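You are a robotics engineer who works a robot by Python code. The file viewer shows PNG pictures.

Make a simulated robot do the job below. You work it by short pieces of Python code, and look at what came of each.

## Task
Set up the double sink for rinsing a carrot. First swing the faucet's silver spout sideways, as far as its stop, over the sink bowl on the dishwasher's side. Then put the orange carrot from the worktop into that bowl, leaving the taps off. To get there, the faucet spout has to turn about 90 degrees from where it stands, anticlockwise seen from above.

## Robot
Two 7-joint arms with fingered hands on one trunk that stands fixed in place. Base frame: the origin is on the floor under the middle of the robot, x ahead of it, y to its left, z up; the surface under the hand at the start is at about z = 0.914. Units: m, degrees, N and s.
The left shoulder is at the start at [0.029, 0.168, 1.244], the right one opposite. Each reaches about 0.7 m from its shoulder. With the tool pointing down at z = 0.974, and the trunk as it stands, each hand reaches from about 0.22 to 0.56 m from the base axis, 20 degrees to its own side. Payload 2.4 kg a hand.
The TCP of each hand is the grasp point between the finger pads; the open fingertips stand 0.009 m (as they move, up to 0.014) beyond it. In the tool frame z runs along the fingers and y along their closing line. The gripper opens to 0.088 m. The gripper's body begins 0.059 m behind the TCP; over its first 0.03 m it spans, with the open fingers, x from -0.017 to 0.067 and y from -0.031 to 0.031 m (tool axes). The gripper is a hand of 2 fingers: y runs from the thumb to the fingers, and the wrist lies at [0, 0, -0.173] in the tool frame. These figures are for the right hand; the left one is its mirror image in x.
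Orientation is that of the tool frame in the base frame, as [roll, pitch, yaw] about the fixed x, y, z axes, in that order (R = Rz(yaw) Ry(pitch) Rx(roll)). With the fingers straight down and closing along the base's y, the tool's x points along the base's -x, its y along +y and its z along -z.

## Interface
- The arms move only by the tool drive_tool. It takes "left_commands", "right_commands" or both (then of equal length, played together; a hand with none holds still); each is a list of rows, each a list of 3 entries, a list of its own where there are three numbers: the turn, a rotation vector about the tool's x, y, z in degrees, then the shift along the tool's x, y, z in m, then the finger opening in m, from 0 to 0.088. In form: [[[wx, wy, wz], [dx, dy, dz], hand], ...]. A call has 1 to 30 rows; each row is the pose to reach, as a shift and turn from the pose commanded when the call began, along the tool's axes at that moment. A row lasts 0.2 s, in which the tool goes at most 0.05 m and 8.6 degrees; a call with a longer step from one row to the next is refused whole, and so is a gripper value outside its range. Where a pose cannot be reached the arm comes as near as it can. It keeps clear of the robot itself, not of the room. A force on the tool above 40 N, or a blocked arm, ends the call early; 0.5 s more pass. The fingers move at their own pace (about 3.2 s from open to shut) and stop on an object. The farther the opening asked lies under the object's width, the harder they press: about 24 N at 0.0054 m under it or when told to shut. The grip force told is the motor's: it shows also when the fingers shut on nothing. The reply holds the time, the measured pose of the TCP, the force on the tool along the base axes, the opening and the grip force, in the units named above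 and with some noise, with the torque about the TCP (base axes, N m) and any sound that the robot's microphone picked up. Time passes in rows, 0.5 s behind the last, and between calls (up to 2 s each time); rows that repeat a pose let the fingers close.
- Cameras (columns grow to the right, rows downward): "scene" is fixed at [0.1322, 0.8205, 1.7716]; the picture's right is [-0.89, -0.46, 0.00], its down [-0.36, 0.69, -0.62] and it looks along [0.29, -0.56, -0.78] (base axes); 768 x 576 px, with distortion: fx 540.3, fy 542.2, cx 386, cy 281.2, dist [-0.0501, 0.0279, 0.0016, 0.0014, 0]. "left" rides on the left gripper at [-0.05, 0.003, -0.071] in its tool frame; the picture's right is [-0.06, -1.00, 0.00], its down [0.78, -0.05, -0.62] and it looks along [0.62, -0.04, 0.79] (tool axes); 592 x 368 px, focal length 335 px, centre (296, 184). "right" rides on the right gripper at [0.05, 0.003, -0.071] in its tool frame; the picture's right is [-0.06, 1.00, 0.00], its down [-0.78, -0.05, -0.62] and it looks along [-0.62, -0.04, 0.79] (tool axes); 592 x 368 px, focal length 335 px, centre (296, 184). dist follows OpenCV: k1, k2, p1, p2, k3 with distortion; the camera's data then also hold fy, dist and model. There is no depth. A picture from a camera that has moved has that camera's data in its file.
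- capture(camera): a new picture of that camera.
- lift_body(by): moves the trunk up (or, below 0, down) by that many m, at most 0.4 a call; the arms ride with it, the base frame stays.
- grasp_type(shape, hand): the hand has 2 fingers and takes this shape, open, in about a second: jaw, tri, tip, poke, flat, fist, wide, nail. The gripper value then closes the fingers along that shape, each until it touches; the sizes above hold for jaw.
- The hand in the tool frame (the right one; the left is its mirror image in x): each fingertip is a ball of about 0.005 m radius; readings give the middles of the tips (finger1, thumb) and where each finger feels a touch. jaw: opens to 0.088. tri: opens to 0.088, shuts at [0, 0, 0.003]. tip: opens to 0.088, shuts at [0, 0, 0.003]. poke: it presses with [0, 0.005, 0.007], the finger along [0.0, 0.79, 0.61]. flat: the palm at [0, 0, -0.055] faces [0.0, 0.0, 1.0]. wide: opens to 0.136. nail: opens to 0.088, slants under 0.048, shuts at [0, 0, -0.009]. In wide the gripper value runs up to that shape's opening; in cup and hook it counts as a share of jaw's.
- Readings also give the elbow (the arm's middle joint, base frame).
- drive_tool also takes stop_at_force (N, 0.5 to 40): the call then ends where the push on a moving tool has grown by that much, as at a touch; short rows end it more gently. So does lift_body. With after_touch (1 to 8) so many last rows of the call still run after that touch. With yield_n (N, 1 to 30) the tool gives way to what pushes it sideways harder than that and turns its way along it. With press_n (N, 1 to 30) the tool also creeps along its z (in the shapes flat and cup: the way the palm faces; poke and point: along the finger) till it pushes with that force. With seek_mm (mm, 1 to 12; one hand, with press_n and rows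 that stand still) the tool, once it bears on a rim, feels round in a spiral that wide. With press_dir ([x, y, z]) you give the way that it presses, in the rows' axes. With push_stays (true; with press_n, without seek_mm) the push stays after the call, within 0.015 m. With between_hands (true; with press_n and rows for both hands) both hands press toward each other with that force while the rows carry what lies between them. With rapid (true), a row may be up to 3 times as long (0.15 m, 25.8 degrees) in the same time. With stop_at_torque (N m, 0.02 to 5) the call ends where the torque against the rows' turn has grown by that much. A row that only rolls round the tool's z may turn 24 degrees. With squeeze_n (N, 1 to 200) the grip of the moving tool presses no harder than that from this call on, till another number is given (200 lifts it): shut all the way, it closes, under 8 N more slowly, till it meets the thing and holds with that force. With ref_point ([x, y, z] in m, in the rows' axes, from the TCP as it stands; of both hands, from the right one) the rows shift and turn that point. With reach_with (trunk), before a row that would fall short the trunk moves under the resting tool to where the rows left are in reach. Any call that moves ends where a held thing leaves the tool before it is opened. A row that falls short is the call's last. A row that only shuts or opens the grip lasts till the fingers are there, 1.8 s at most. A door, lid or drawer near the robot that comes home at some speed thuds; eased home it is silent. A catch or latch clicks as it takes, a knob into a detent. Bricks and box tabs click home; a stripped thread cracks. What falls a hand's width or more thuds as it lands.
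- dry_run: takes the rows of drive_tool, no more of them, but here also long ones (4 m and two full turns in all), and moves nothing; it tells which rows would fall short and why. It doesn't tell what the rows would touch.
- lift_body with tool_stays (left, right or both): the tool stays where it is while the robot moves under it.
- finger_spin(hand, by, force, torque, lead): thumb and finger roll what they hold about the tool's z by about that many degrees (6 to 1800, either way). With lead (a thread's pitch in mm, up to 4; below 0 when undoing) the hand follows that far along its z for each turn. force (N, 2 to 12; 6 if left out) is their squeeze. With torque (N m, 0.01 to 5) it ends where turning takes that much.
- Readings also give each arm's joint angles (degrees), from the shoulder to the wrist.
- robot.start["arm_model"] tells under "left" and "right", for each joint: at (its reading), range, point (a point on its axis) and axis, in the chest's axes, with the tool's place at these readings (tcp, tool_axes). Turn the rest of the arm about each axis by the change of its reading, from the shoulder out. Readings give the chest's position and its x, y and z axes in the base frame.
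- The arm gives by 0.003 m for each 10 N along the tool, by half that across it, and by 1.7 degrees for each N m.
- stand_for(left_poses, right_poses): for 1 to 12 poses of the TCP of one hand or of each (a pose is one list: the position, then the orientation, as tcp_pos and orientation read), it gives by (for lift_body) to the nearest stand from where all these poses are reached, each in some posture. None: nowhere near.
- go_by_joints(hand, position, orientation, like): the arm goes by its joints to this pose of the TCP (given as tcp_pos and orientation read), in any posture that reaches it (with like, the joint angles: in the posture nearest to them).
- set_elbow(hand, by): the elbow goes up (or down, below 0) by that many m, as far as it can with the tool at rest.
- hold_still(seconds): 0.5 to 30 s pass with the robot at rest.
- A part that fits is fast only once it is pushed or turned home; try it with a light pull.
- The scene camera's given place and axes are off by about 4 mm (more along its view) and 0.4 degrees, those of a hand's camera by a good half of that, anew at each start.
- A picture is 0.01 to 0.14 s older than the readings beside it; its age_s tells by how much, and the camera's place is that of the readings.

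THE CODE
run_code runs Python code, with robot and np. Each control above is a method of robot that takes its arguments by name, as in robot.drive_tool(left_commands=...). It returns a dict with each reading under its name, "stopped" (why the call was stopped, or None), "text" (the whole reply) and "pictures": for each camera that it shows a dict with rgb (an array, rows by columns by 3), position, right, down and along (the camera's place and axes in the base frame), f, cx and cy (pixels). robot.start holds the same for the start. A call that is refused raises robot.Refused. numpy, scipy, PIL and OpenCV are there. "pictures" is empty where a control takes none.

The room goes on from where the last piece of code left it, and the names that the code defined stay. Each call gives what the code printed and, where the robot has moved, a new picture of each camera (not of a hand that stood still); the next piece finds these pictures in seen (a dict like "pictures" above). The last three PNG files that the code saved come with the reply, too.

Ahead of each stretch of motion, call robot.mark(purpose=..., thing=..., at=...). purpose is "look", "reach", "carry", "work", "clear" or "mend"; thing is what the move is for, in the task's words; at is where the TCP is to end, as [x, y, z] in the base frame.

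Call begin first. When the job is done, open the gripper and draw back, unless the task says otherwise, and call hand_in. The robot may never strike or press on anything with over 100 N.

Request:
begin()

```text
The code runs in /workdir/runs/start0.
clock: 0.0
left_tcp_pos: [0.3371, 0.3577, 1.2741]
left_orientation: [-179.9, -0.1, -180.0]
left_force: [1.3, 0.0, 1.0]
left_torque: [0.02, -0.01, 0.0]
left_opening: 0.0879
left_grasp_force: 0.1
left_shape: jaw
left_fingertips: [[-0.0008, 0.0491, 0.0032], [0.0004, -0.0505, 0.0027]]
left_joint angles: [142.9, 68.1, -112.4, 88.4, -72.2, 115.5, -69.4]
left_elbow: [0.1142, 0.4078, 1.3332]
right_tcp_pos: [0.3956, 0.0429, 1.2117]
right_orientation: [-179.9, -0.1, 179.9]
right_force: [-0.1, -0.5, -0.3]
right_torque: [-0.02, 0.0, -0.04]
right_opening: 0.088
right_grasp_force: 0.1
right_shape: jaw
right_fingertips: [[-0.0001, 0.0487, 0.0039], [-0.0009, -0.0493, 0.0036]]
right_joint angles: [97.0, 5.3, -65.6, 77.4, 89.4, -115.3, -16.9]
right_elbow: [0.2998, -0.1705, 1.2778]
trunk travel left (down, up): [-0.473, 0.376]
chest position: [0.014, 0.0016, 1.2438]
chest axes: [[0.9992, -0.0003, -0.0405], [0.0002, 1.0, -0.0017], [0.0405, 0.0017, 0.9992]]
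at 0 s; pictures: scene, right, left
```

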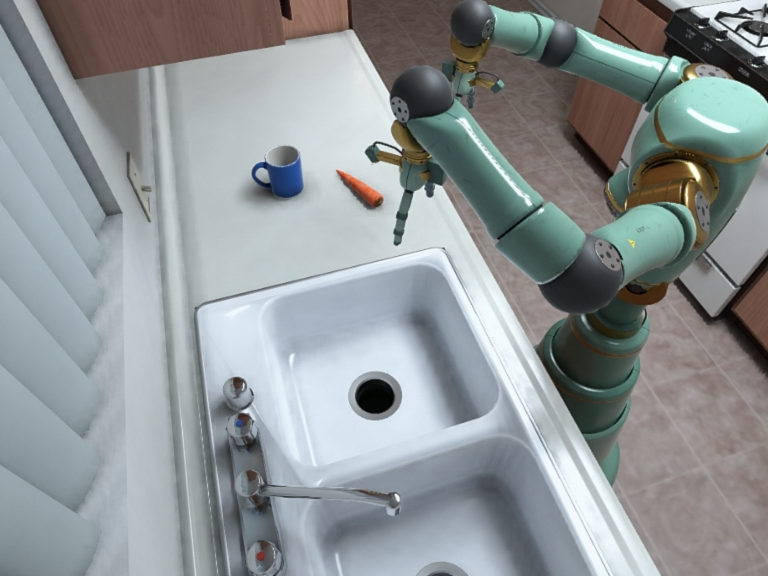

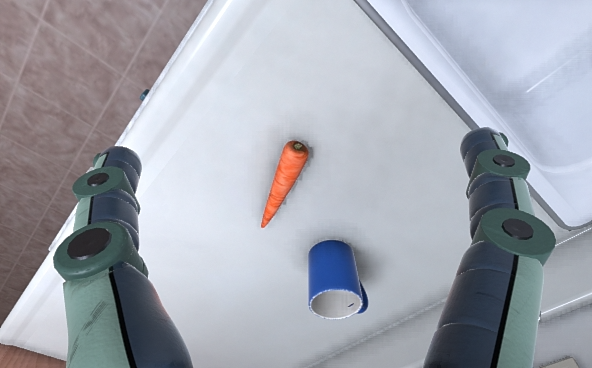

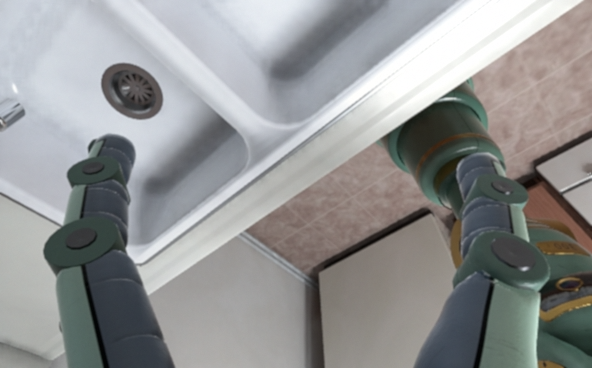

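```python
import numpy as np, cv2
from PIL import Image
S=robot.start
print(S.keys())
for k,p in S['pictures'].items():
    print(k,{a:(b if a!='rgb' else b.shape) for a,b in p.items()})
print(S['arm_model'])
for k,p in S['pictures'].items():
    Image.fromarray(p['rgb']).resize((p['rgb'].shape[1]*2,p['rgb'].shape[0]*2),Image.LANCZOS).save(f'{k}0.png')
```

```text
dict_keys(['stopped', 'text', 'clock', 'left_tcp_pos', 'left_orientation', 'left_force', 'left_torque', 'left_opening', 'left_grasp_force', 'left_shape', 'left_fingertips', 'left_joint angles', 'left_elbow', 'right_tcp_pos', 'right_orientation', 'right_force', 'right_torque', 'right_opening', 'right_grasp_force', 'right_shape', 'right_fingertips', 'right_joint angles', 'right_elbow', 'trunk travel left (down, up)', 'chest position', 'chest axes', 'pictures', 'arm_model'])
scene {'position': array([0.1322, 0.8205, 1.7716]), 'right': array([-0.8883, -0.4593,  0.    ]), 'down': array([-0.3585,  0.6934, -0.625 ]), 'along': array([ 0.2871, -0.5552, -0.7806]), 'f': 540.3, 'cx': 386.0, 'cy': 281.2, 'fy': 542.2, 'dist': array([-0.0501,  0.0279,  0.0016,  0.0014,  0.    ]), 'model': 'radial', 'age_s': 0.043, 'rgb': (576, 768, 3)}
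right {'position': array([0.3448, 0.0444, 1.2833]), 'right': array([ 0.0621,  0.9981, -0.0017]), 'down': array([ 0.7847, -0.0478,  0.6181]), 'along': array([ 0.6168, -0.0396, -0.7862]), 'f': 334.6, 'cx': 296.0, 'cy': 184.0, 'age_s': 0.035, 'rgb': (368, 592, 3)}
left {'position': array([0.3869, 0.3601, 1.3455]), 'right': array([ 0.0613, -0.9981,  0.0021]), 'down': array([-0.7832, -0.0468,  0.6201]), 'along': array([-0.6189, -0.0397, -0.7845]), 'f': 334.6, 'cx': 296.0, 'cy': 184.0, 'age_s': 0.016, 'rgb': (368, 592, 3)}
{'left': {'at': [142.91, 68.08, -112.39, 88.36, -72.22, 115.46, -69.37], 'range': [[-66.0, 170.0], [-23.0, 147.0], [-147.0, 147.0], [2.0, 144.0], [-164.0, 164.0], [-115.0, 115.0], [-172.0, 172.0]], 'point': [[0.0159, 0.1016, 0.0005], [0.0159, 0.1657, 0.0006], [0.0341, 0.2409, 0.0249], [0.099, 0.4069, 0.0943], [0.1705, 0.4072, 0.1393], [0.3106, 0.353, 0.2182], [0.313, 0.3531, 0.1632]], 'axis': [[0.0001, -1.0, -0.0017], [-0.7996, -0.0011, 0.6005], [-0.2241, -0.9272, -0.3001], [0.5271, 0.1437, -0.8376], [-0.8258, 0.3192, -0.4649], [0.352, 0.9358, 0.0174], [-0.0428, -0.0025, 0.9991]], 'slides': [False, False, False, False, False, False, False], 'tcp': [0.3181, 0.3534, 0.0453], 'tool_axes': [[-0.9991, 0.0001, -0.0428], [0.0, 1.0, 0.0025], [0.0428, 0.0025, -0.9991]]}, 'right': {'at': [97.04, 5.28, -65.55, 77.41, 89.36, -115.32, -16.92], 'range': [[-66.0, 170.0], [-23.0, 147.0], [-147.0, 147.0], [2.0, 144.0], [-164.0, 164.0], [-115.0, 115.0], [-172.0, 172.0]], 'point': [[0.0159, -0.1058, 0.0001], [0.0159, -0.1699, 0.0], [0.096, -0.1774, 0.0102], [0.2839, -0.1699, 0.0455], [0.3298, -0.1088, 0.0814], [0.3714, 0.0378, 0.1561], [0.3738, 0.0379, 0.1011]], 'axis': [[0.0001, -1.0, -0.0017], [0.1259, 0.0017, -0.992], [0.9878, -0.0921, 0.1252], [-0.1523, -0.4136, 0.8976], [0.2455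, 0.8639, 0.4398], [0.9556, -0.2919, 0.0401], [0.0424, 0.0015, -0.9991]], 'slides': [False, False, False, False, False, False, False], 'tcp': [0.3788, 0.0381, -0.0169], 'tool_axes': [[-0.9991, 0.0009, -0.0424], [0.0008, 1.0, 0.0016], [0.0424, 0.0015, -0.9991]]}}
at 0 s; pictures: scene0.png, right0.png, left0.png
```

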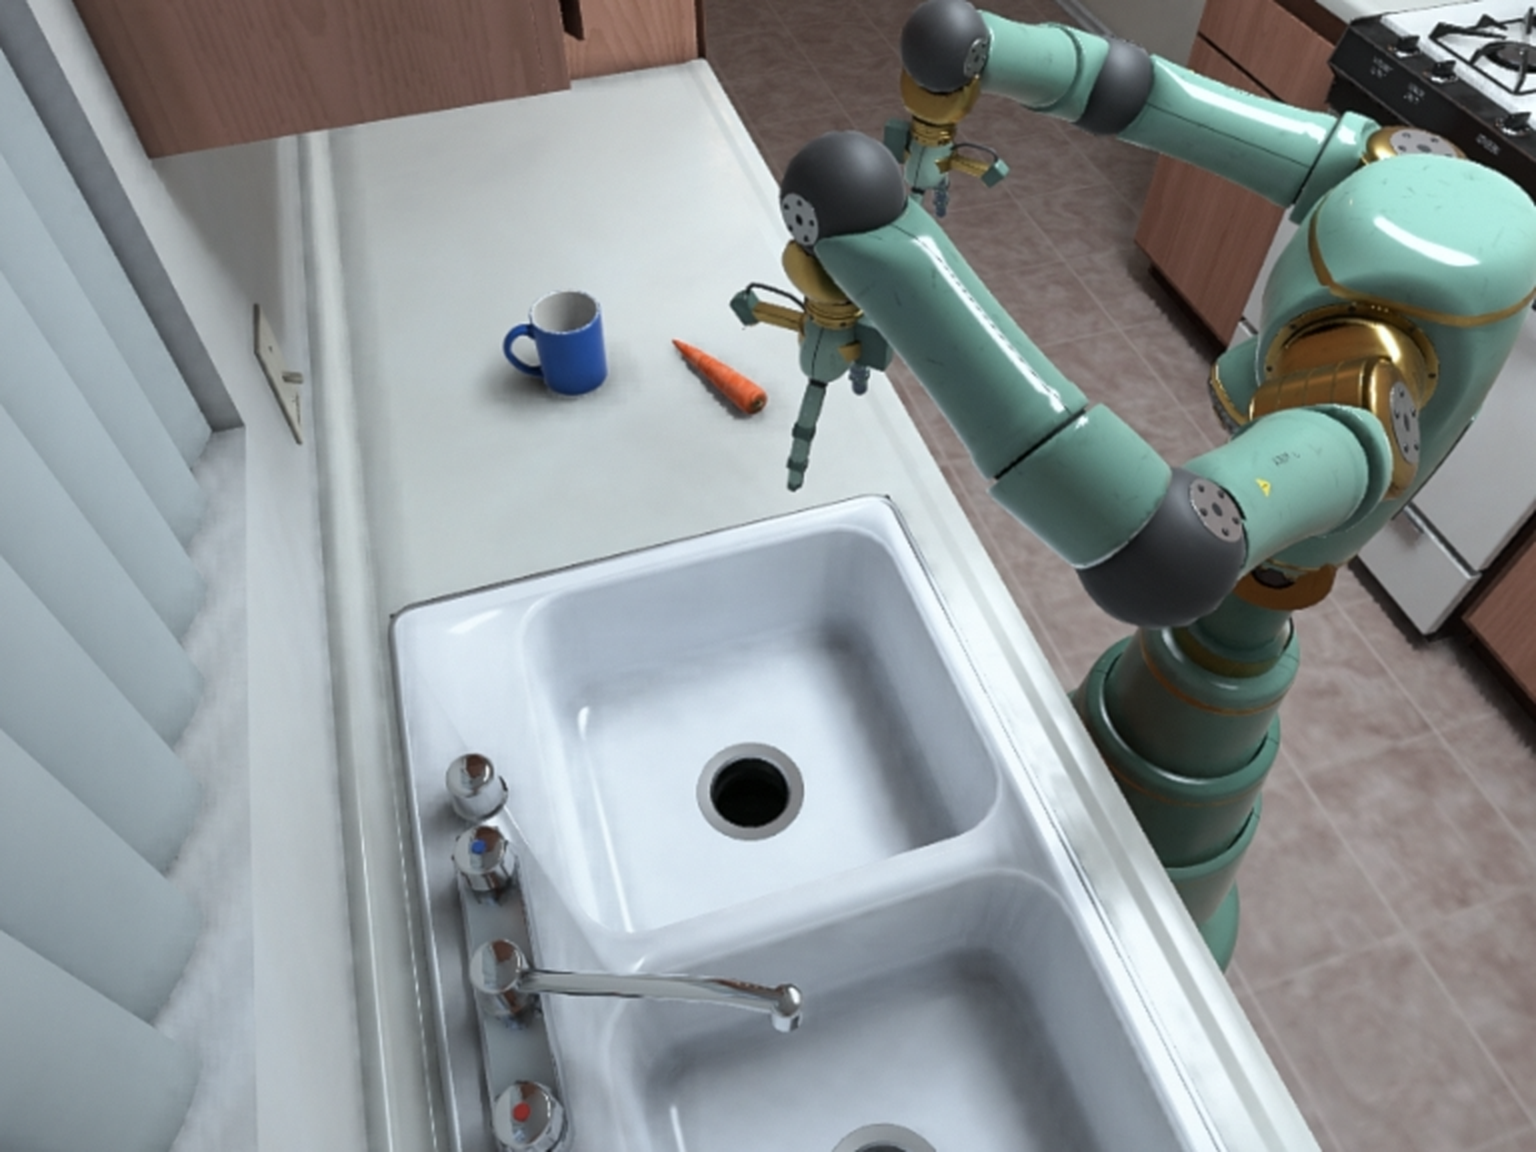

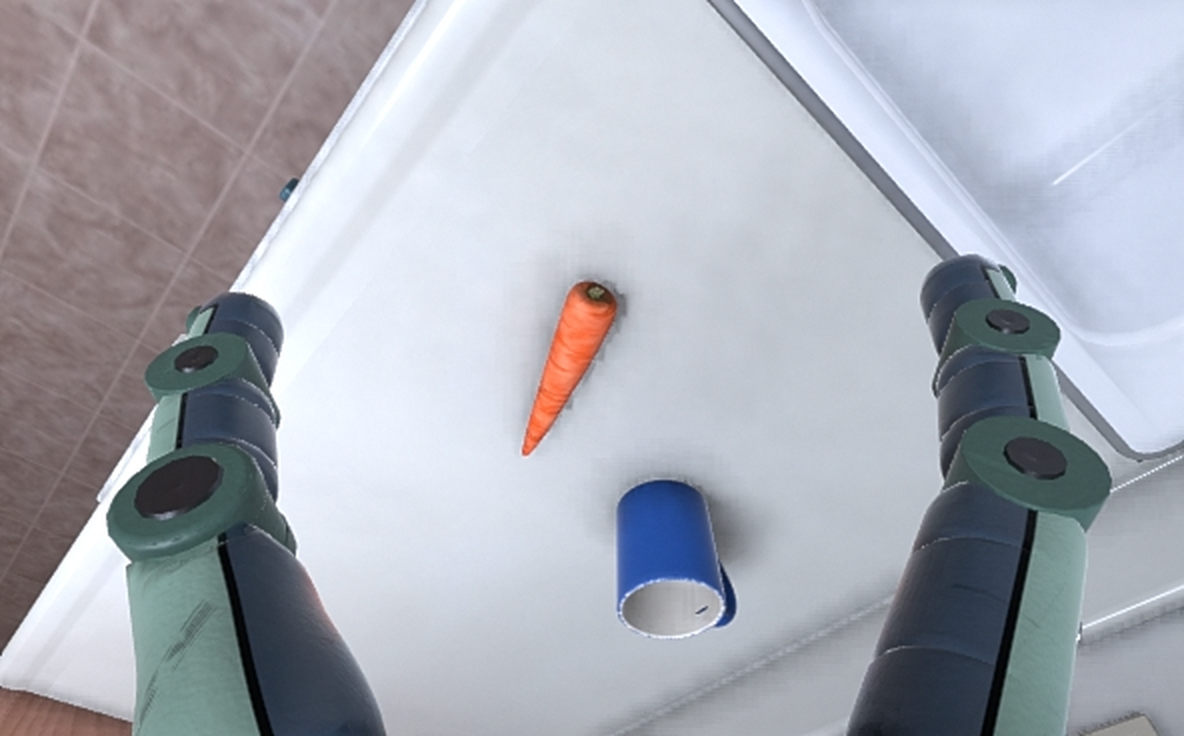

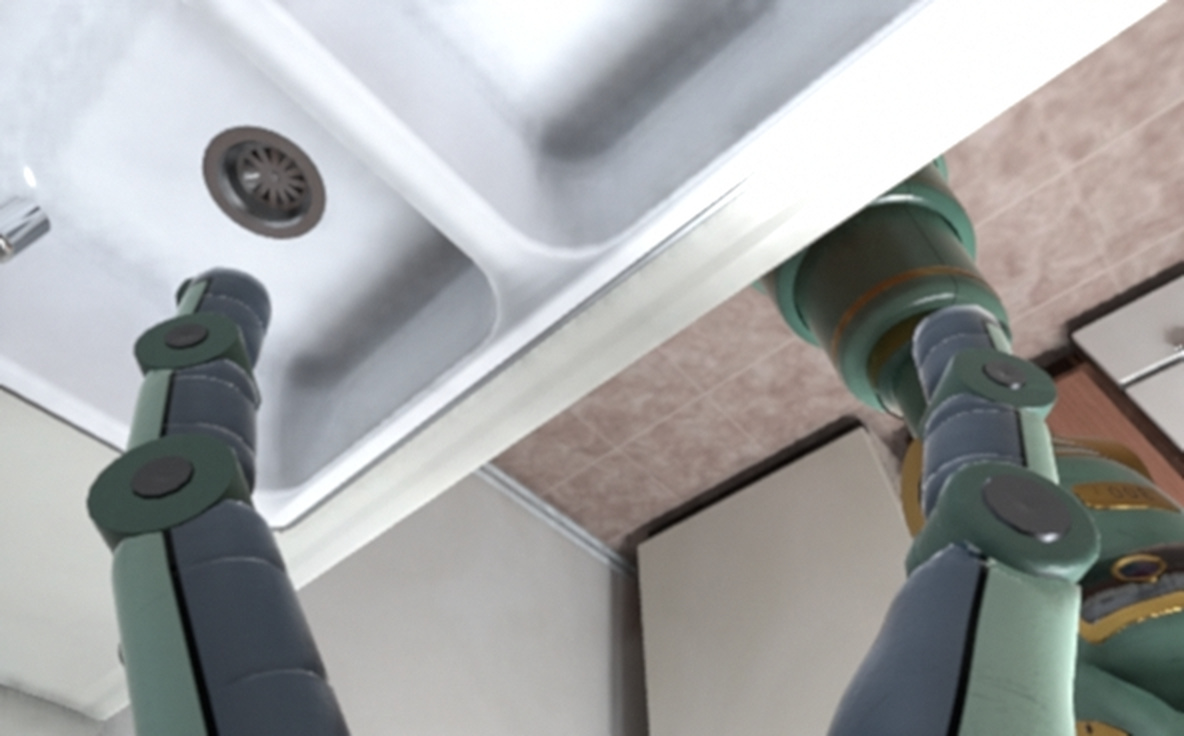

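```python
def ray(p,u,v):
    f=p['f'];fy=p.get('fy',f)
    if 'dist' in p:
        K=np.array([[f,0,p['cx']],[0,fy,p['cy']],[0,0,1]])
        x,y=cv2.undistortPoints(np.array([[[u,v]]],float),K,np.array(p['dist']))[0,0]
    else:
        x=(u-p['cx'])/f;y=(v-p['cy'])/fy
    d=x*np.array(p['right'])+y*np.array(p['down'])+np.array(p['along'])
    return np.array(p['position']),d/np.linalg.norm(d)
def onz(p,u,v,z):
    o,d=ray(p,u,v);return o+d*(z-o[2])/d[2]
def proj(p,X):
    X=np.atleast_2d(np.array(X,float))-p['position']
    c=np.stack([X@p['right'],X@p['down'],X@p['along']],1)
    f=p['f'];fy=p.get('fy',f)
    K=np.array([[f,0,p['cx']],[0,fy,p['cy']],[0,0,1]])
    uv,_=cv2.projectPoints(c,np.zeros(3),np.zeros(3),K,np.array(p.get('dist',np.zeros(5)),float))
    return uv[:,0]
def tri(*obs):
    A=np.zeros((3,3));b=np.zeros(3);R=[]
    for p,u,v in obs:
        o,d=ray(p,u,v);M=np.eye(3)-np.outer(d,d);A+=M;b+=M@o;R.append((M,o))
    X=np.linalg.solve(A,b)
    return X.round(4),[round(float(np.linalg.norm(M@(X-o))),4) for M,o in R]
np.set_printoptions(precision=4,suppress=True)
P=S['pictures'];sc=P['scene'];rc=P['right'];lc=P['left']
print('carrot tip',tri((sc,336,170),(rc,262.5,227.5)))
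print('carrot top',tri((sc,379,202),(rc,298,146)))
print('spout tip',tri((sc,393,510),(lc,20,108)))
for n,(u,v) in dict(s1=(196,308),s2=(443,248),base=(251,497),cold=(243,438),hot=(265,566),spray=(238,398)).items():
    print(n,onz(sc,u,v,0.914),onz(sc,u,v,0.94))
print('corner',tri((sc,196,308),(rc,571,230)))
def crop(p,box,s,name):
    im=Image.fromarray(p['rgb']).crop(box).resize(((box[2]-box[0])*s,(box[3]-box[1])*s),Image.BICUBIC);im.save(name)
crop(sc,(200,360,440,576),5,'a.png')
crop(lc,(0,50,180,170),6,'b.png')
crop(rc,(230,120,350,240),8,'c.png')
```

```text
carrot tip (array([ 0.7074, -0.0298,  0.925 ]), [0.0006, 0.0006])
carrot top (array([0.5574, 0.0331, 0.9379]), [0.0004, 0.0004])
spout tip (array([0.2196, 0.6311, 1.0294]), [0.0003, 0.0003])
s1 [0.7493 0.4421 0.914 ] [0.7306 0.4535 0.94  ]
s2 [0.381  0.0739 0.914 ] [0.3734 0.0966 0.94  ]
base [0.4378 0.6867 0.914 ] [0.4285 0.6908 0.94  ]
cold [0.5062 0.6147 0.914 ] [0.4949 0.621  0.94  ]
hot [0.3622 0.757  0.914 ] [0.3553 0.759  0.94  ]
spray [0.5577 0.5598 0.914 ] [0.5448 0.5677 0.94  ]
corner (array([0.7454, 0.4445, 0.92  ]), [0.0003, 0.0003])
at 0 s; pictures: a.png, b.png, c.png
```

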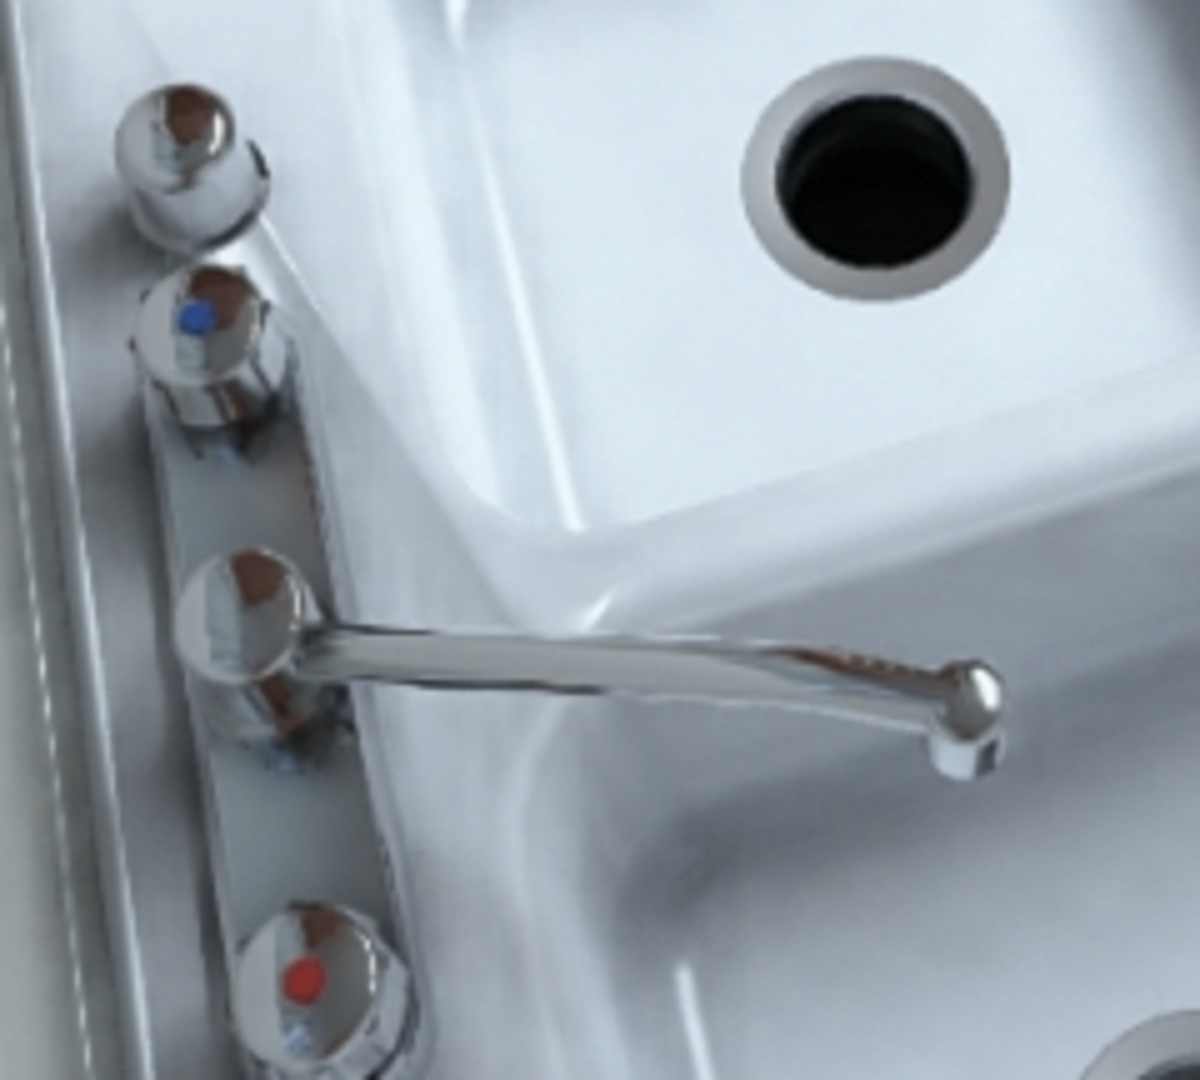

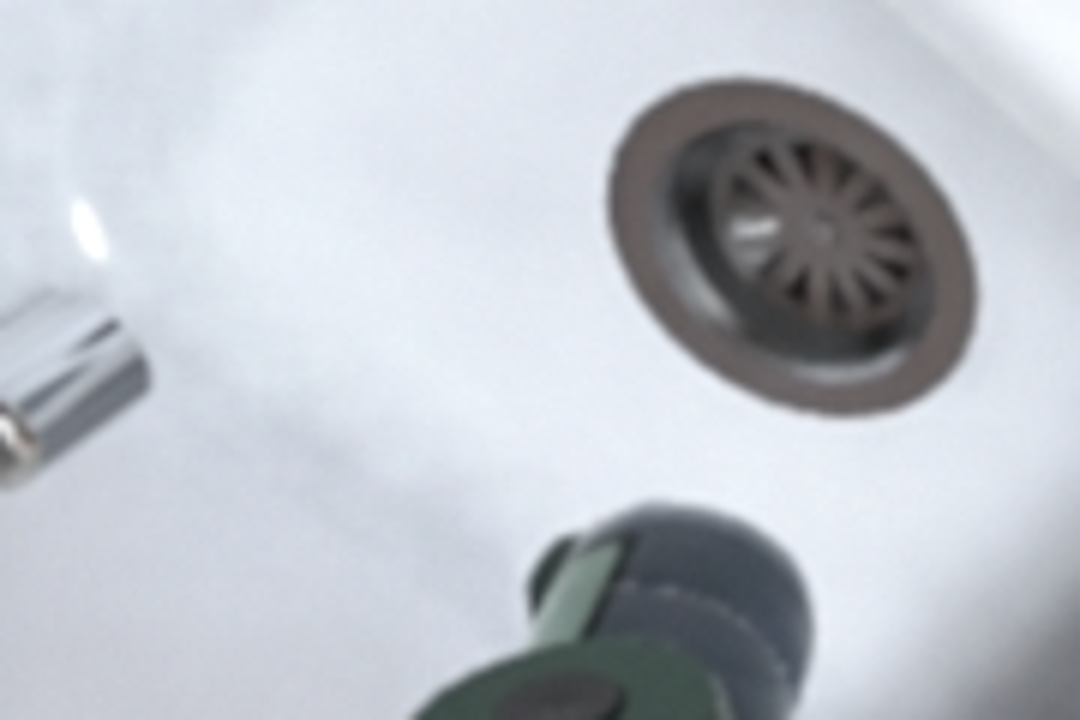

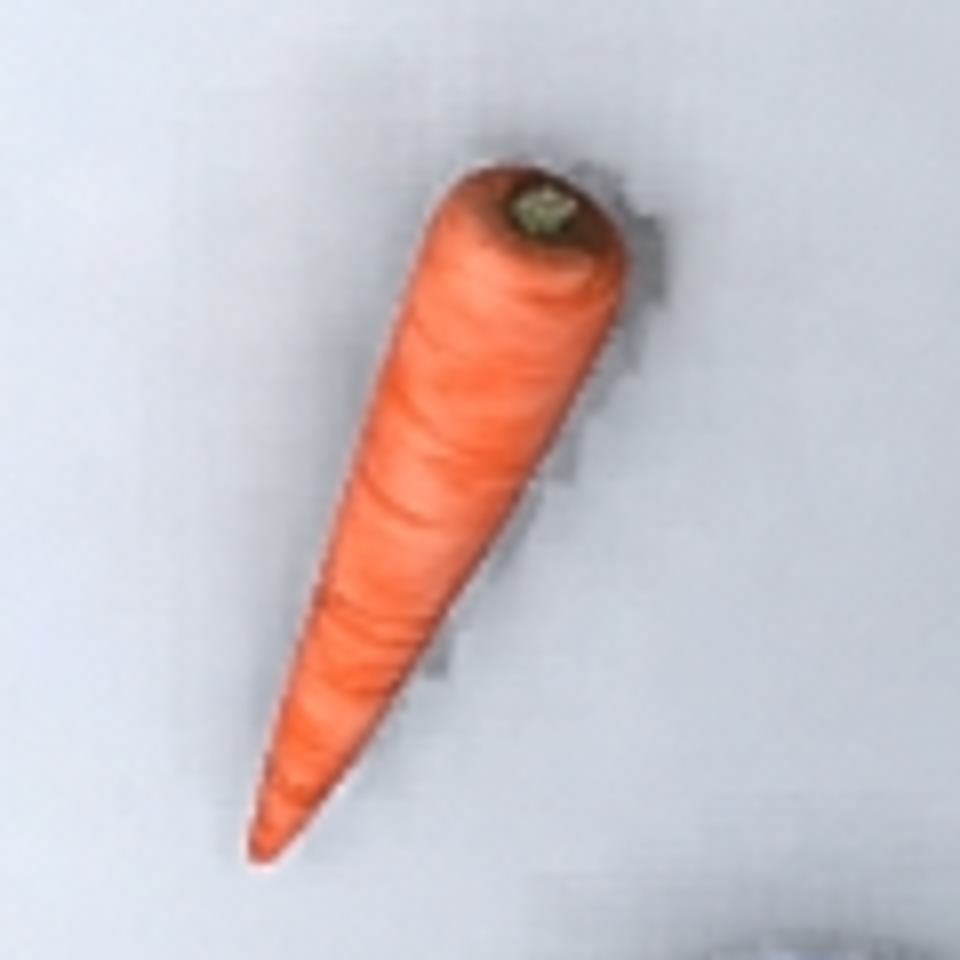

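```python
from scipy.spatial.transform import Rotation as Rot, Slerp
def top(p,z,x0=0.0,x1=0.9,y0=-0.2,y1=0.9,s=1000,name='t.png'):
    xs=np.arange(x0,x1,1/s);ys=np.arange(y1,y0,-1/s)
    X,Y=np.meshgrid(xs,ys)
    uv=proj(p,np.stack([X.ravel(),Y.ravel(),np.full(X.size,z)],1)).reshape(X.shape+(2,)).astype(np.float32)
    im=cv2.remap(p['rgb'],uv[...,0],uv[...,1],cv2.INTER_CUBIC)
    for x in np.arange(np.ceil(x0*10)/10,x1,0.1):
        c=int((x-x0)*s);cv2.line(im,(c,0),(c,im.shape[0]),(255,255,0),1);cv2.putText(im,f'{x:.1f}',(c+2,15),0,0.5,(255,0,0),1)
    for y in np.arange(np.ceil(y0*10)/10,y1,0.1):
        r=int((y1-y)*s);cv2.line(im,(0,r),(im.shape[1],r),(255,255,0),1);cv2.putText(im,f'{y:.1f}',(2,r-2),0,0.5,(255,0,0),1)
    Image.fromarray(im).save(name)
top(sc,0.92,name='t.png');top(lc,0.92,x0=-0.2,x1=0.7,name='t2.png')
print('drain2',tri((sc,441,583),(lc,132,91)))
for z in (0.72,0.74,0.76,0.78):
    a=onz(sc,348.2,396,z);b=onz(sc,402,395,z);print(z,onz(sc,375,395.6,z),np.linalg.norm(a-b), onz(lc,132,91,z))
for z in (0.97,0.98,0.99,1.0,1.01):
    print(z,'blue',onz(sc,239.3,423.5,z),'red',onz(sc,260.8,556,z),np.linalg.norm(onz(sc,239.3,423.5,z)-onz(sc,260.8,556,z)),'hub',onz(sc,248.5,483,z))
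print(robot.stand_for(left_poses=[[0.61,0.01,0.93,180,0,157]]))
print(robot.stand_for(right_poses=[[0.61,0.01,0.93,180,0,157]]))
crop(rc,(110,60,190,130),10,'c.png')
```

```text
drain2 (array([0.1287, 0.6346, 0.7752]), [0.0017, 0.0017])
0.72 [0.3967 0.3604 0.72  ] 0.11496102248954121 [0.1053 0.6621 0.72  ]
0.74 [0.3917 0.3691 0.74  ] 0.11277462038818054 [0.1143 0.6525 0.74  ]
0.76 [0.3866 0.3779 0.76  ] 0.11058821828681992 [0.1233 0.6428 0.76  ]
0.78 [0.3816 0.3866 0.78  ] 0.10840181618545927 [0.1323 0.6332 0.78  ]
0.97 blue [0.5013 0.6115 0.97  ] red [0.3595 0.7536 0.97  ] 0.2008156996986283 hub [0.433  0.6807 0.97  ]
0.98 blue [0.4967 0.6141 0.98  ] red [0.3566 0.7544 0.98  ] 0.19831051382414436 hub [0.4293 0.6824 0.98  ]
0.99 blue [0.4921 0.6167 0.99  ] red [0.3538 0.7553 0.99  ] 0.19580532794966046 hub [0.4255 0.6842 0.99  ]
1.0 blue [0.4875 0.6193 1.    ] red [0.351  0.7561 1.    ] 0.19330014207517668 hub [0.4218 0.6859 1.    ]
1.01 blue [0.4829 0.6219 1.01  ] red [0.3481 0.7569 1.01  ] 0.19079495620069267 hub [0.418  0.6877 1.01  ]
{'stopped': None, 'text': 'by: None', 'by': None, 'pictures': {}}
{'stopped': None, 'text': 'by: None', 'by': None, 'pictures': {}}
at 0 s; pictures: scene, t.png, t2.png, c.png
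```

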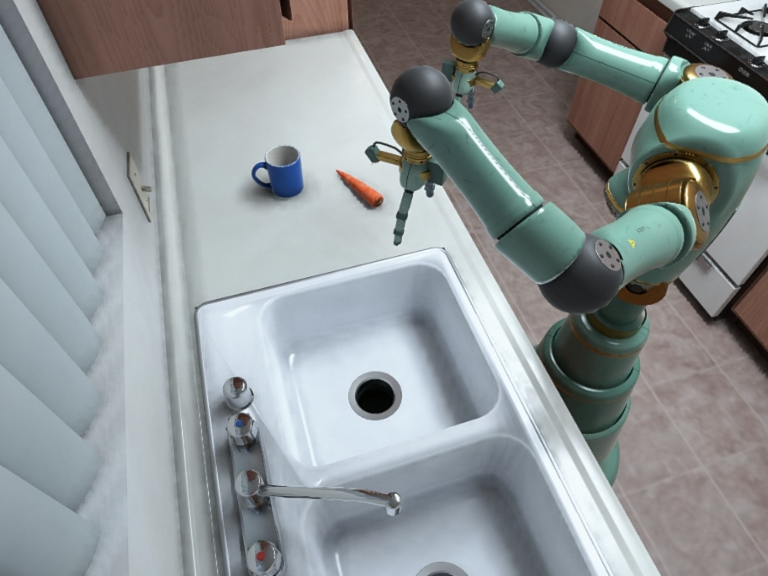

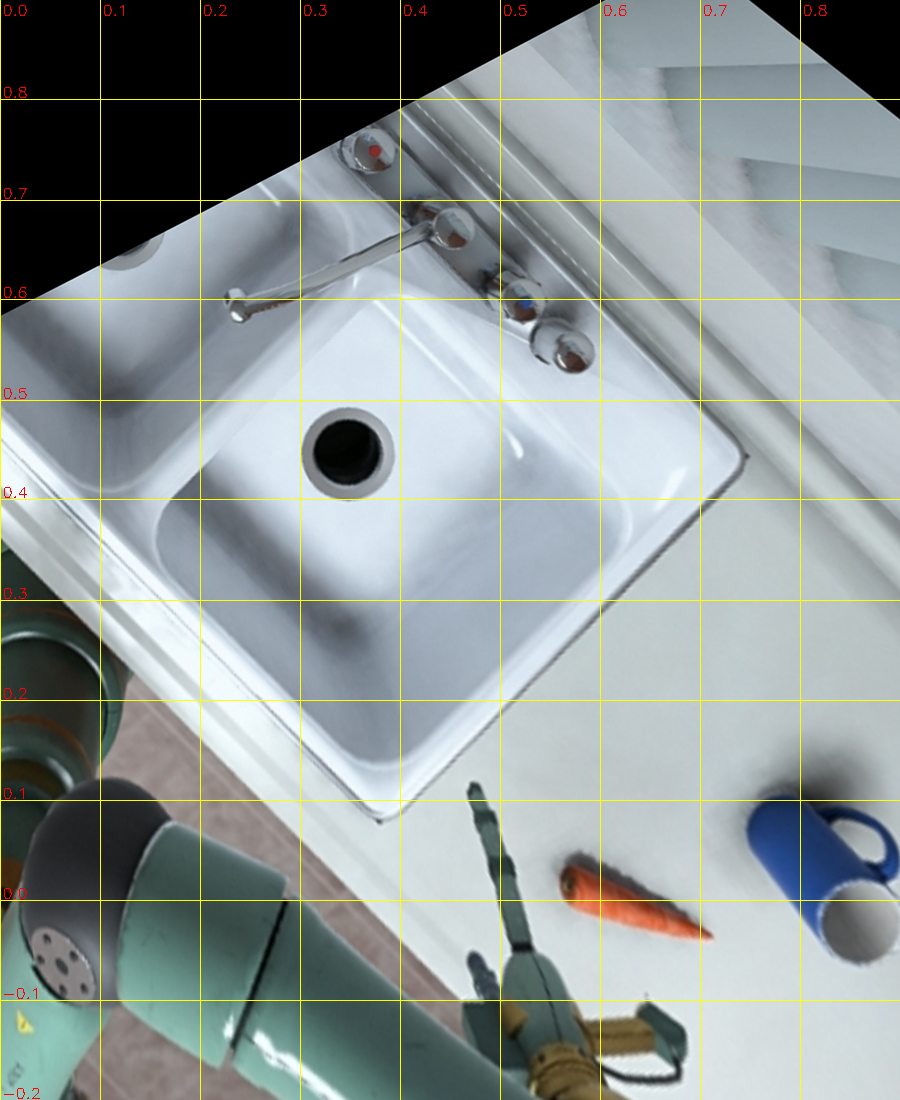

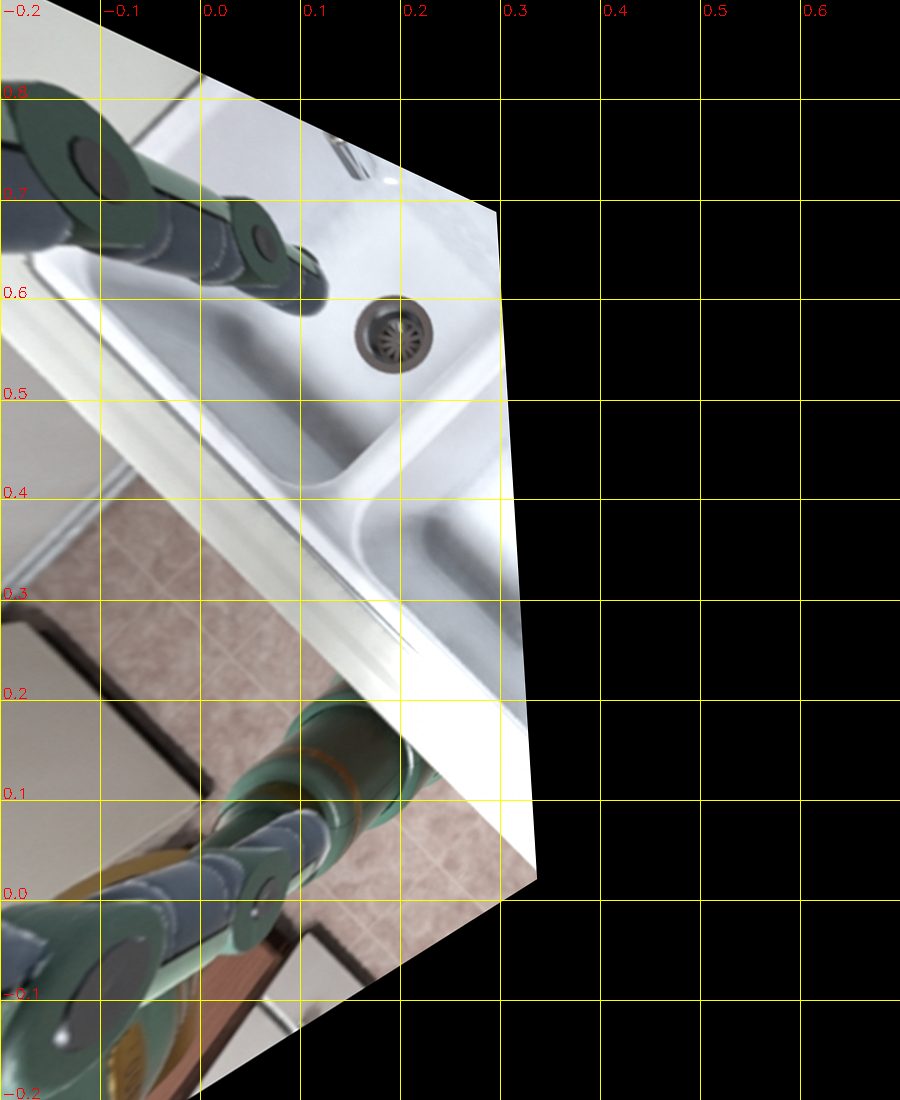

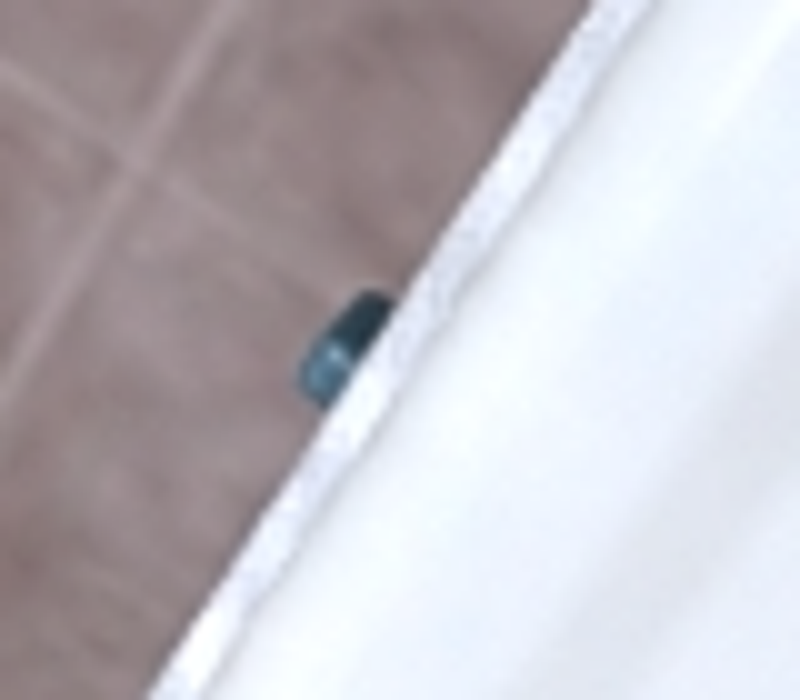

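```python
nb=tri((sc,393.3,509.3),(lc,17.5,106.5));print('nozzle bottom',nb)
nb=nb[0]
for z in (1.04,1.05,1.06,1.07): print(z,proj(sc,[nb[0],nb[1],z]),proj(lc,[nb[0],nb[1],z]))
piv=np.array([0.425,0.685,0])
d=np.array([nb[0],nb[1],0])-piv;L=np.linalg.norm(d);d/=L;print(L,np.degrees(np.arctan2(d[1],d[0]))%360)
nn=np.array([-d[1],d[0],0])
for u,v in [(330,652),(450,658),(600,665),(750,670),(850,685),(930,697),(968,700)]:
    o,r=ray(sc,200+u/5-.4,360+v/5-.4);X=o+r*((piv-o)@nn)/(r@nn);print(X,(X-piv)@d)
def Rtool(az,tilt,roll=0):
    # az: heading of hand's forward (-x tool), tilt: fingers lean forward from vertical, roll about heading
    R0=np.diag([-1.,1,-1])
    return (Rot.from_euler('z',az,degrees=True)*Rot.from_euler('x',roll,degrees=True)*Rot.from_euler('y',-tilt,degrees=True)).as_matrix()@R0
def eul(R): return Rot.from_matrix(R).as_euler('xyz',degrees=True)
def pose(p,R): return [float(x) for x in list(p)+list(eul(R))]
print(Rtool(0,30))
for t in (15,20,25,30,35,40,45,50):
    print(t,robot.stand_for(left_poses=[pose([0.605,0.013,0.93],Rtool(-23,t))])['by'],
      robot.stand_for(left_poses=[pose([0.475,0.31,0.757],Rtool(35,t))])['by'],
      robot.stand_for(left_poses=[pose([0.605,0.013,0.93],Rtool(-23,t)),pose([0.475,0.31,0.757],Rtool(35,t))])['by'])
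```

```text
nozzle bottom (array([0.2206, 0.6311, 1.0307]), [0.001, 0.001])
1.04 [[392.6095 507.2315]] [[ 12.33   111.5226]]
1.05 [[392.6805 504.9471]] [[  5.4829 116.1718]]
1.06 [[392.7532 502.6099]] [[ -1.7041 121.0518]]
1.07 [[392.8276 500.2182]] [[ -9.2568 126.1801]]
0.21138725127121552 194.77253423776688
[0.4017 0.6789 0.9789] 0.024078065464727728
[0.363  0.6687 1.002 ] 0.06410170184225668
[0.3179 0.6568 1.0292] 0.110762856413501
[0.276  0.6457 1.056 ] 0.15411895047582663
[0.25   0.6388 1.0629] 0.181004398662641
[0.2297 0.6335 1.0683] 0.20200817411699148
[0.2202 0.631  1.073 ] 0.2118125605160735
[[-0.866  0.     0.5  ]
 [ 0.     1.     0.   ]
 [-0.5    0.    -0.866]]
15 None -0.2 None
20 None -0.2 None
25 None -0.2 None
30 -0.2 -0.2 -0.2
35 -0.2 -0.2 -0.2
40 -0.2 -0.2 -0.2
45 -0.2 -0.2 -0.2
50 -0.2 -0.2 -0.2
at 0 s; pictures: scene
```

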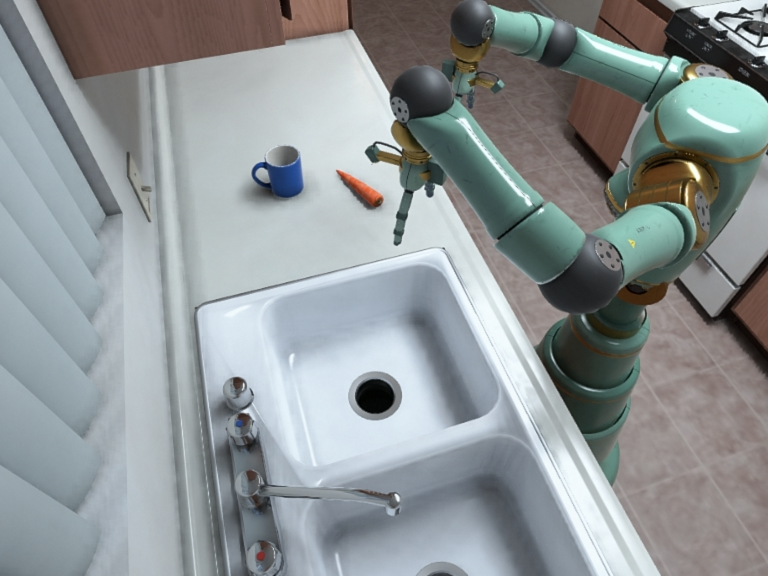

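```python
AM=S['arm_model']
def Rof(o): return Rot.from_euler('xyz',o,degrees=True).as_matrix()
cmd={'left':(np.array(S['left_tcp_pos']),Rof(S['left_orientation'])),'right':(np.array(S['right_tcp_pos']),Rof(S['right_orientation']))}
def rows(base,poses):
    p0,R0=base
    return [[Rot.from_matrix(R0.T@R).as_rotvec(degrees=True).tolist(),(R0.T@(np.array(p)-p0)).tolist(),float(g)] for p,R,g in poses]
def sp(phi,r=0.185,z=1.06):
    return np.array([piv[0]+r*np.cos(np.radians(phi)),piv[1]+r*np.sin(np.radians(phi)),z])
sh=np.array([0.029,0.168,1.244])
for tilt,roll0,roll1 in [(35,0,-20),(35,-15,-15),(40,-15,-15),(45,0,0),(35,5,-25),(45,0,-20)]:
    ps=[]
    R=Rtool(15,tilt,roll0)
    ps.append((sp(195)-R[:,2]*0.07,R,0.06))
    for phi in np.linspace(195,290,11):
        ps.append((sp(phi),Rtool(phi-180,tilt,roll0+(roll1-roll0)*(phi-195)/90),0.03))
    print(tilt,roll0,roll1,[round(float(np.linalg.norm(p-0.173*R[:,2]-sh)),3) for p,R,g in ps])
    print(robot.dry_run(left_commands=rows(cmd['left'],ps))['text'])
```

```text
35 0 -20 [0.441, 0.462, 0.428, 0.4, 0.38, 0.37, 0.37, 0.381, 0.402, 0.431, 0.466, 0.505]
every row is in reach
left fingertips at the last pose, as now bent (base frame): [[0.445, 0.496, 1.042], [0.531, 0.528, 1.078]]
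35 -15 -15 [0.488, 0.494, 0.452, 0.416, 0.388, 0.371, 0.368, 0.379, 0.402, 0.435, 0.474, 0.519]
every row is in reach
left fingertips at the last pose, as now bent (base frame): [[0.443, 0.496, 1.047], [0.533, 0.528, 1.073]]
40 -15 -15 [0.478, 0.487, 0.443, 0.406, 0.377, 0.361, 0.358, 0.371, 0.396, 0.432, 0.474, 0.521]
every row is in reach
left fingertips at the last pose, as now bent (base frame): [[0.443, 0.496, 1.047], [0.533, 0.529, 1.073]]
45 0 0 [0.428, 0.453, 0.411, 0.378, 0.356, 0.349, 0.358, 0.381, 0.415, 0.457, 0.504, 0.554]
left hand would fall short: row 12 (row 12: the arm is stretched; short by 0.019 m and 6.0 degrees; no clear posture reaches the last pose from here; it does with the tool turned by [7.0, -20.0, -21.0] degrees about the base axes; with reach_with the robot looks for a place from which the rows are in reach)
left fingertips at the last pose, as now bent (base frame): [[0.441, 0.495, 1.06], [0.534, 0.529, 1.06]]
35 5 -25 [0.426, 0.451, 0.421, 0.396, 0.379, 0.37, 0.37, 0.38, 0.398, 0.424, 0.457, 0.493]
every row is in reach
left fingertips at the last pose, as now bent (base frame): [[0.447, 0.497, 1.038], [0.53, 0.527, 1.082]]
45 0 -20 [0.428, 0.453, 0.415, 0.383, 0.361, 0.35, 0.352, 0.367, 0.392, 0.427, 0.467, 0.512]
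every row is in reach
left fingertips at the last pose, as now bent (base frame): [[0.444, 0.497, 1.042], [0.531, 0.528, 1.078]]
at 0 s; pictures: scene
```

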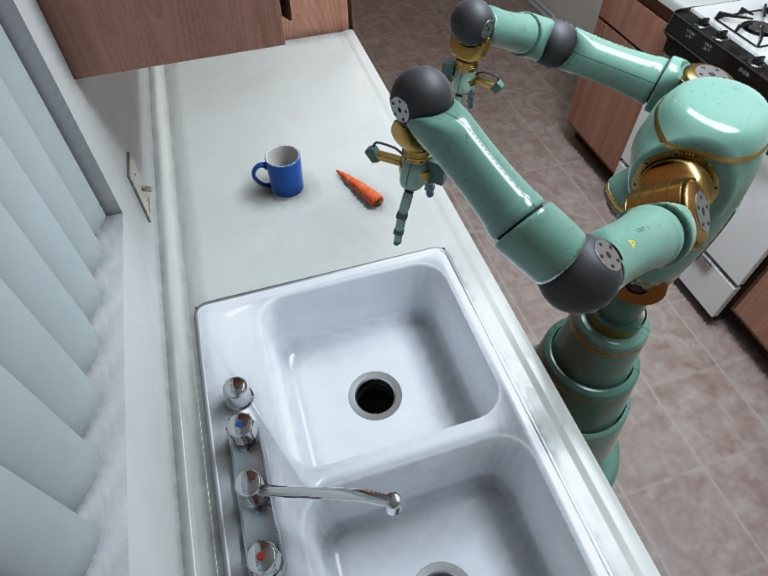

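```python
from scipy.interpolate import PchipInterpolator, CubicSpline
last=S
grip={'left':0.088,'right':0.088}
def path(hand,wps,n=None,vmax=0.04,wmax=7.0,ease=True):
    """smooth path from the commanded pose through waypoints (p,R,g)"""
    p0,R0=cmd[hand];W=[(p0,R0,grip[hand])]+list(wps)
    seg=[max(np.linalg.norm(np.array(b[0])-a[0])/vmax,np.degrees(Rot.from_matrix(a[1].T@b[1]).magnitude())/wmax,1e-3) for a,b in zip(W,W[1:])]
    s=np.r_[0,np.cumsum(seg)]
    fp=PchipInterpolator(s,np.array([w[0] for w in W]));fr=Slerp(s,Rot.from_matrix([w[1] for w in W]))
    if n is None: n=int(np.ceil(s[-1]*(1.3 if ease else 1)))+1
    t=(np.arange(n)+.5)/n
    v=np.minimum(1,np.minimum(t,1-t)/0.23) if ease else np.ones(n)
    u=np.clip(np.cumsum(v)/v.sum()*s[-1],0,s[-1])
    return [(fp(x),fr(x).as_matrix(),float(np.interp(x,s,[w[2] for w in W]))) for x in u]
def sync(r,h): cmd[h]=(np.array(r[h+'_tcp_pos']),Rof(r[h+'_orientation']))
def go(left=None,right=None,**kw):
    global last
    a={}
    for h,ps in (('left',left),('right',right)):
        if ps: a[h+'_commands']=rows(cmd[h],ps)
    r=robot.drive_tool(**a,**kw);last=r
    for h,ps in (('left',left),('right',right)):
        if ps:
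            grip[h]=ps[-1][2]
            if r['stopped'] or 'yield_n' in kw or 'press_n' in kw or np.linalg.norm(np.array(r[h+'_tcp_pos'])-ps[-1][0])>0.004: sync(r,h)
            else: cmd[h]=(np.array(ps[-1][0]),ps[-1][1])
    print(r['text']);return r
R=Rtool(15,35,0);pre=sp(195)-R[:,2]*0.065+np.array([0,0,0.015])
ps=path('left',[(pre+np.array([0.025,-0.08,0.055]),Rtool(11,26,0),0.064),(pre,R,0.056)])
print(len(ps),pre,robot.dry_run(left_commands=rows(cmd['left'],ps))['text'])
robot.mark(purpose='reach',thing="faucet's silver spout",at=sp(195).tolist())
r=go(left=ps)
```

```text
12 [0.2103 0.6275 1.1282] left hand would fall short: row 5, 6 (row 5: joint 1, 6 at its end (1 is at the shoulder); short by 0.035 m and 4.0 degrees; another posture of the arm reaches the last pose; with reach_with the robot looks for a place from which the rows are in reach)
left fingertips at the last pose, as now bent (base frame): [[0.198, 0.674, 1.127], [0.224, 0.578, 1.127]]
clock: 2.2
left_tcp_pos: [0.2901, 0.4338, 1.2464]
left_orientation: [179.4, 10.4, -175.5]
left_force: [0.1, 0.7, 0.6]
left_torque: [0.02, 0.0, -0.04]
left_opening: 0.0742
left_grasp_force: 0.0
left_shape: jaw
left_fingertips: [[0.0004, 0.0416, 0.0044], [-0.0005, -0.0424, 0.0029]]
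left_joint angles: [165.8, 88.5, -127.1, 97.7, -86.5, 116.0, -76.4]
left_elbow: [0.0512, 0.4384, 1.2645]
left hand out of reach, approached as far as the arm can: row 5 (row 5: joint 1, 6 at its end (1 is at the shoulder); short by 0.036 m and 4.0 degrees)
right_tcp_pos: [0.3955, 0.0428, 1.2115]
right_orientation: [-179.8, -0.1, 179.9]
right_force: [0.5, -0.7, 0.7]
right_torque: [0.02, 0.0, 0.01]
right_opening: 0.088
right_grasp_force: 0.0
right_shape: jaw
right_fingertips: [[-0.0001, 0.0487, 0.0039], [0.0006, -0.05, 0.0029]]
right_joint angles: [97.0, 5.3, -65.6, 77.3, 89.3, -115.3, -17.0]
right_elbow: [0.2998, -0.1705, 1.2778]
left joints allow a turn about the tool's z of: [90.0, -240.0]
trunk travel left (down, up): [-0.473, 0.376]
chest position: [0.0136, 0.0018, 1.2439]
chest axes: [[0.9992, -0.0001, -0.04], [0.0, 1.0, -0.0019], [0.04, 0.0019, 0.9992]]
at 2 s; pictures: scene, left
```

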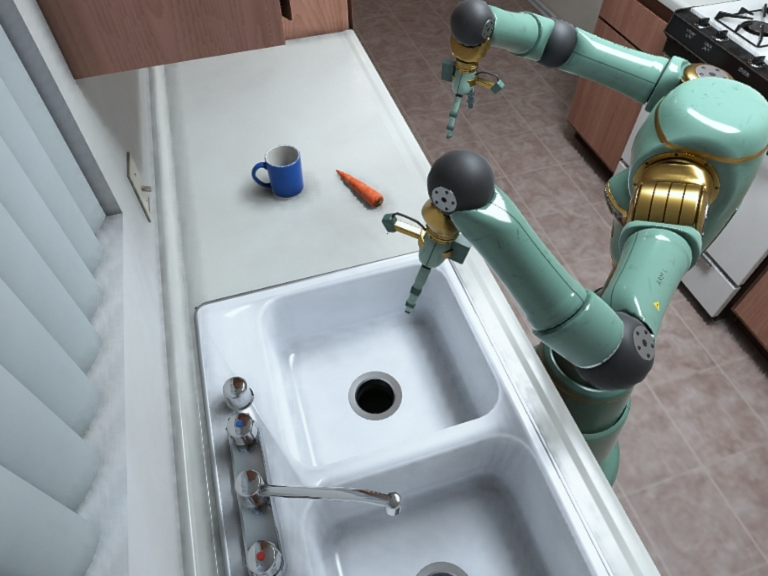

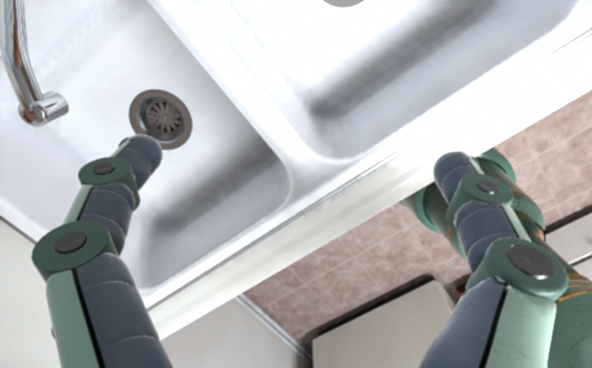

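```python
l1=seen['left'];s1=seen['scene']
crop(l1,(0,0,120,140),7,'b.png')
print('ball',tri((sc,393.2,499.8),(l1,33,113)))
print('bottom',tri((sc,393,509.3),(l1,57,104),(lc,17.5,106.5)))
R=Rtool(15,35,0)
for name,w in dict(straight=[(pre,R,0.056)],low=[(pre+np.array([0.045,-0.13,0.045]),Rtool(10,25,0),0.064),(pre,R,0.056)],low2=[(pre+np.array([0.06,-0.15,0.045]),Rtool(10,22,5),0.064),(pre,R,0.056)]).items():
    ps=path('left',w)
    ps2=ps+[(sp(phi),Rtool(phi-180,35,-22*(phi-195)/90),0.03) for phi in np.linspace(195,290,15)]
    print(name,len(ps),robot.dry_run(left_commands=rows(cmd['left'],ps2))['text'])
```

```text
ball (array([0.2227, 0.6307, 1.0674]), [0.0022, 0.0022])
bottom (array([0.2214, 0.6323, 1.0324]), [0.0019, 0.0028, 0.0017])
straight 9 left hand would fall short: row 1, 2 (row 1: joint 1, 6 at its end (1 is at the shoulder); short by 0.009 m and 1.0 degrees; another posture of the arm reaches the last pose; with reach_with the robot looks for a place from which the rows are in reach)
left fingertips at the last pose, as now bent (base frame): [[0.452, 0.501, 1.038], [0.525, 0.526, 1.073]]
low 10 every row is in reach
left fingertips at the last pose, as now bent (base frame): [[0.452, 0.501, 1.038], [0.525, 0.526, 1.073]]
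low2 10 every row is in reach
left fingertips at the last pose, as now bent (base frame): [[0.452, 0.501, 1.038], [0.525, 0.526, 1.073]]
at 2 s; pictures: scene, b.png
```

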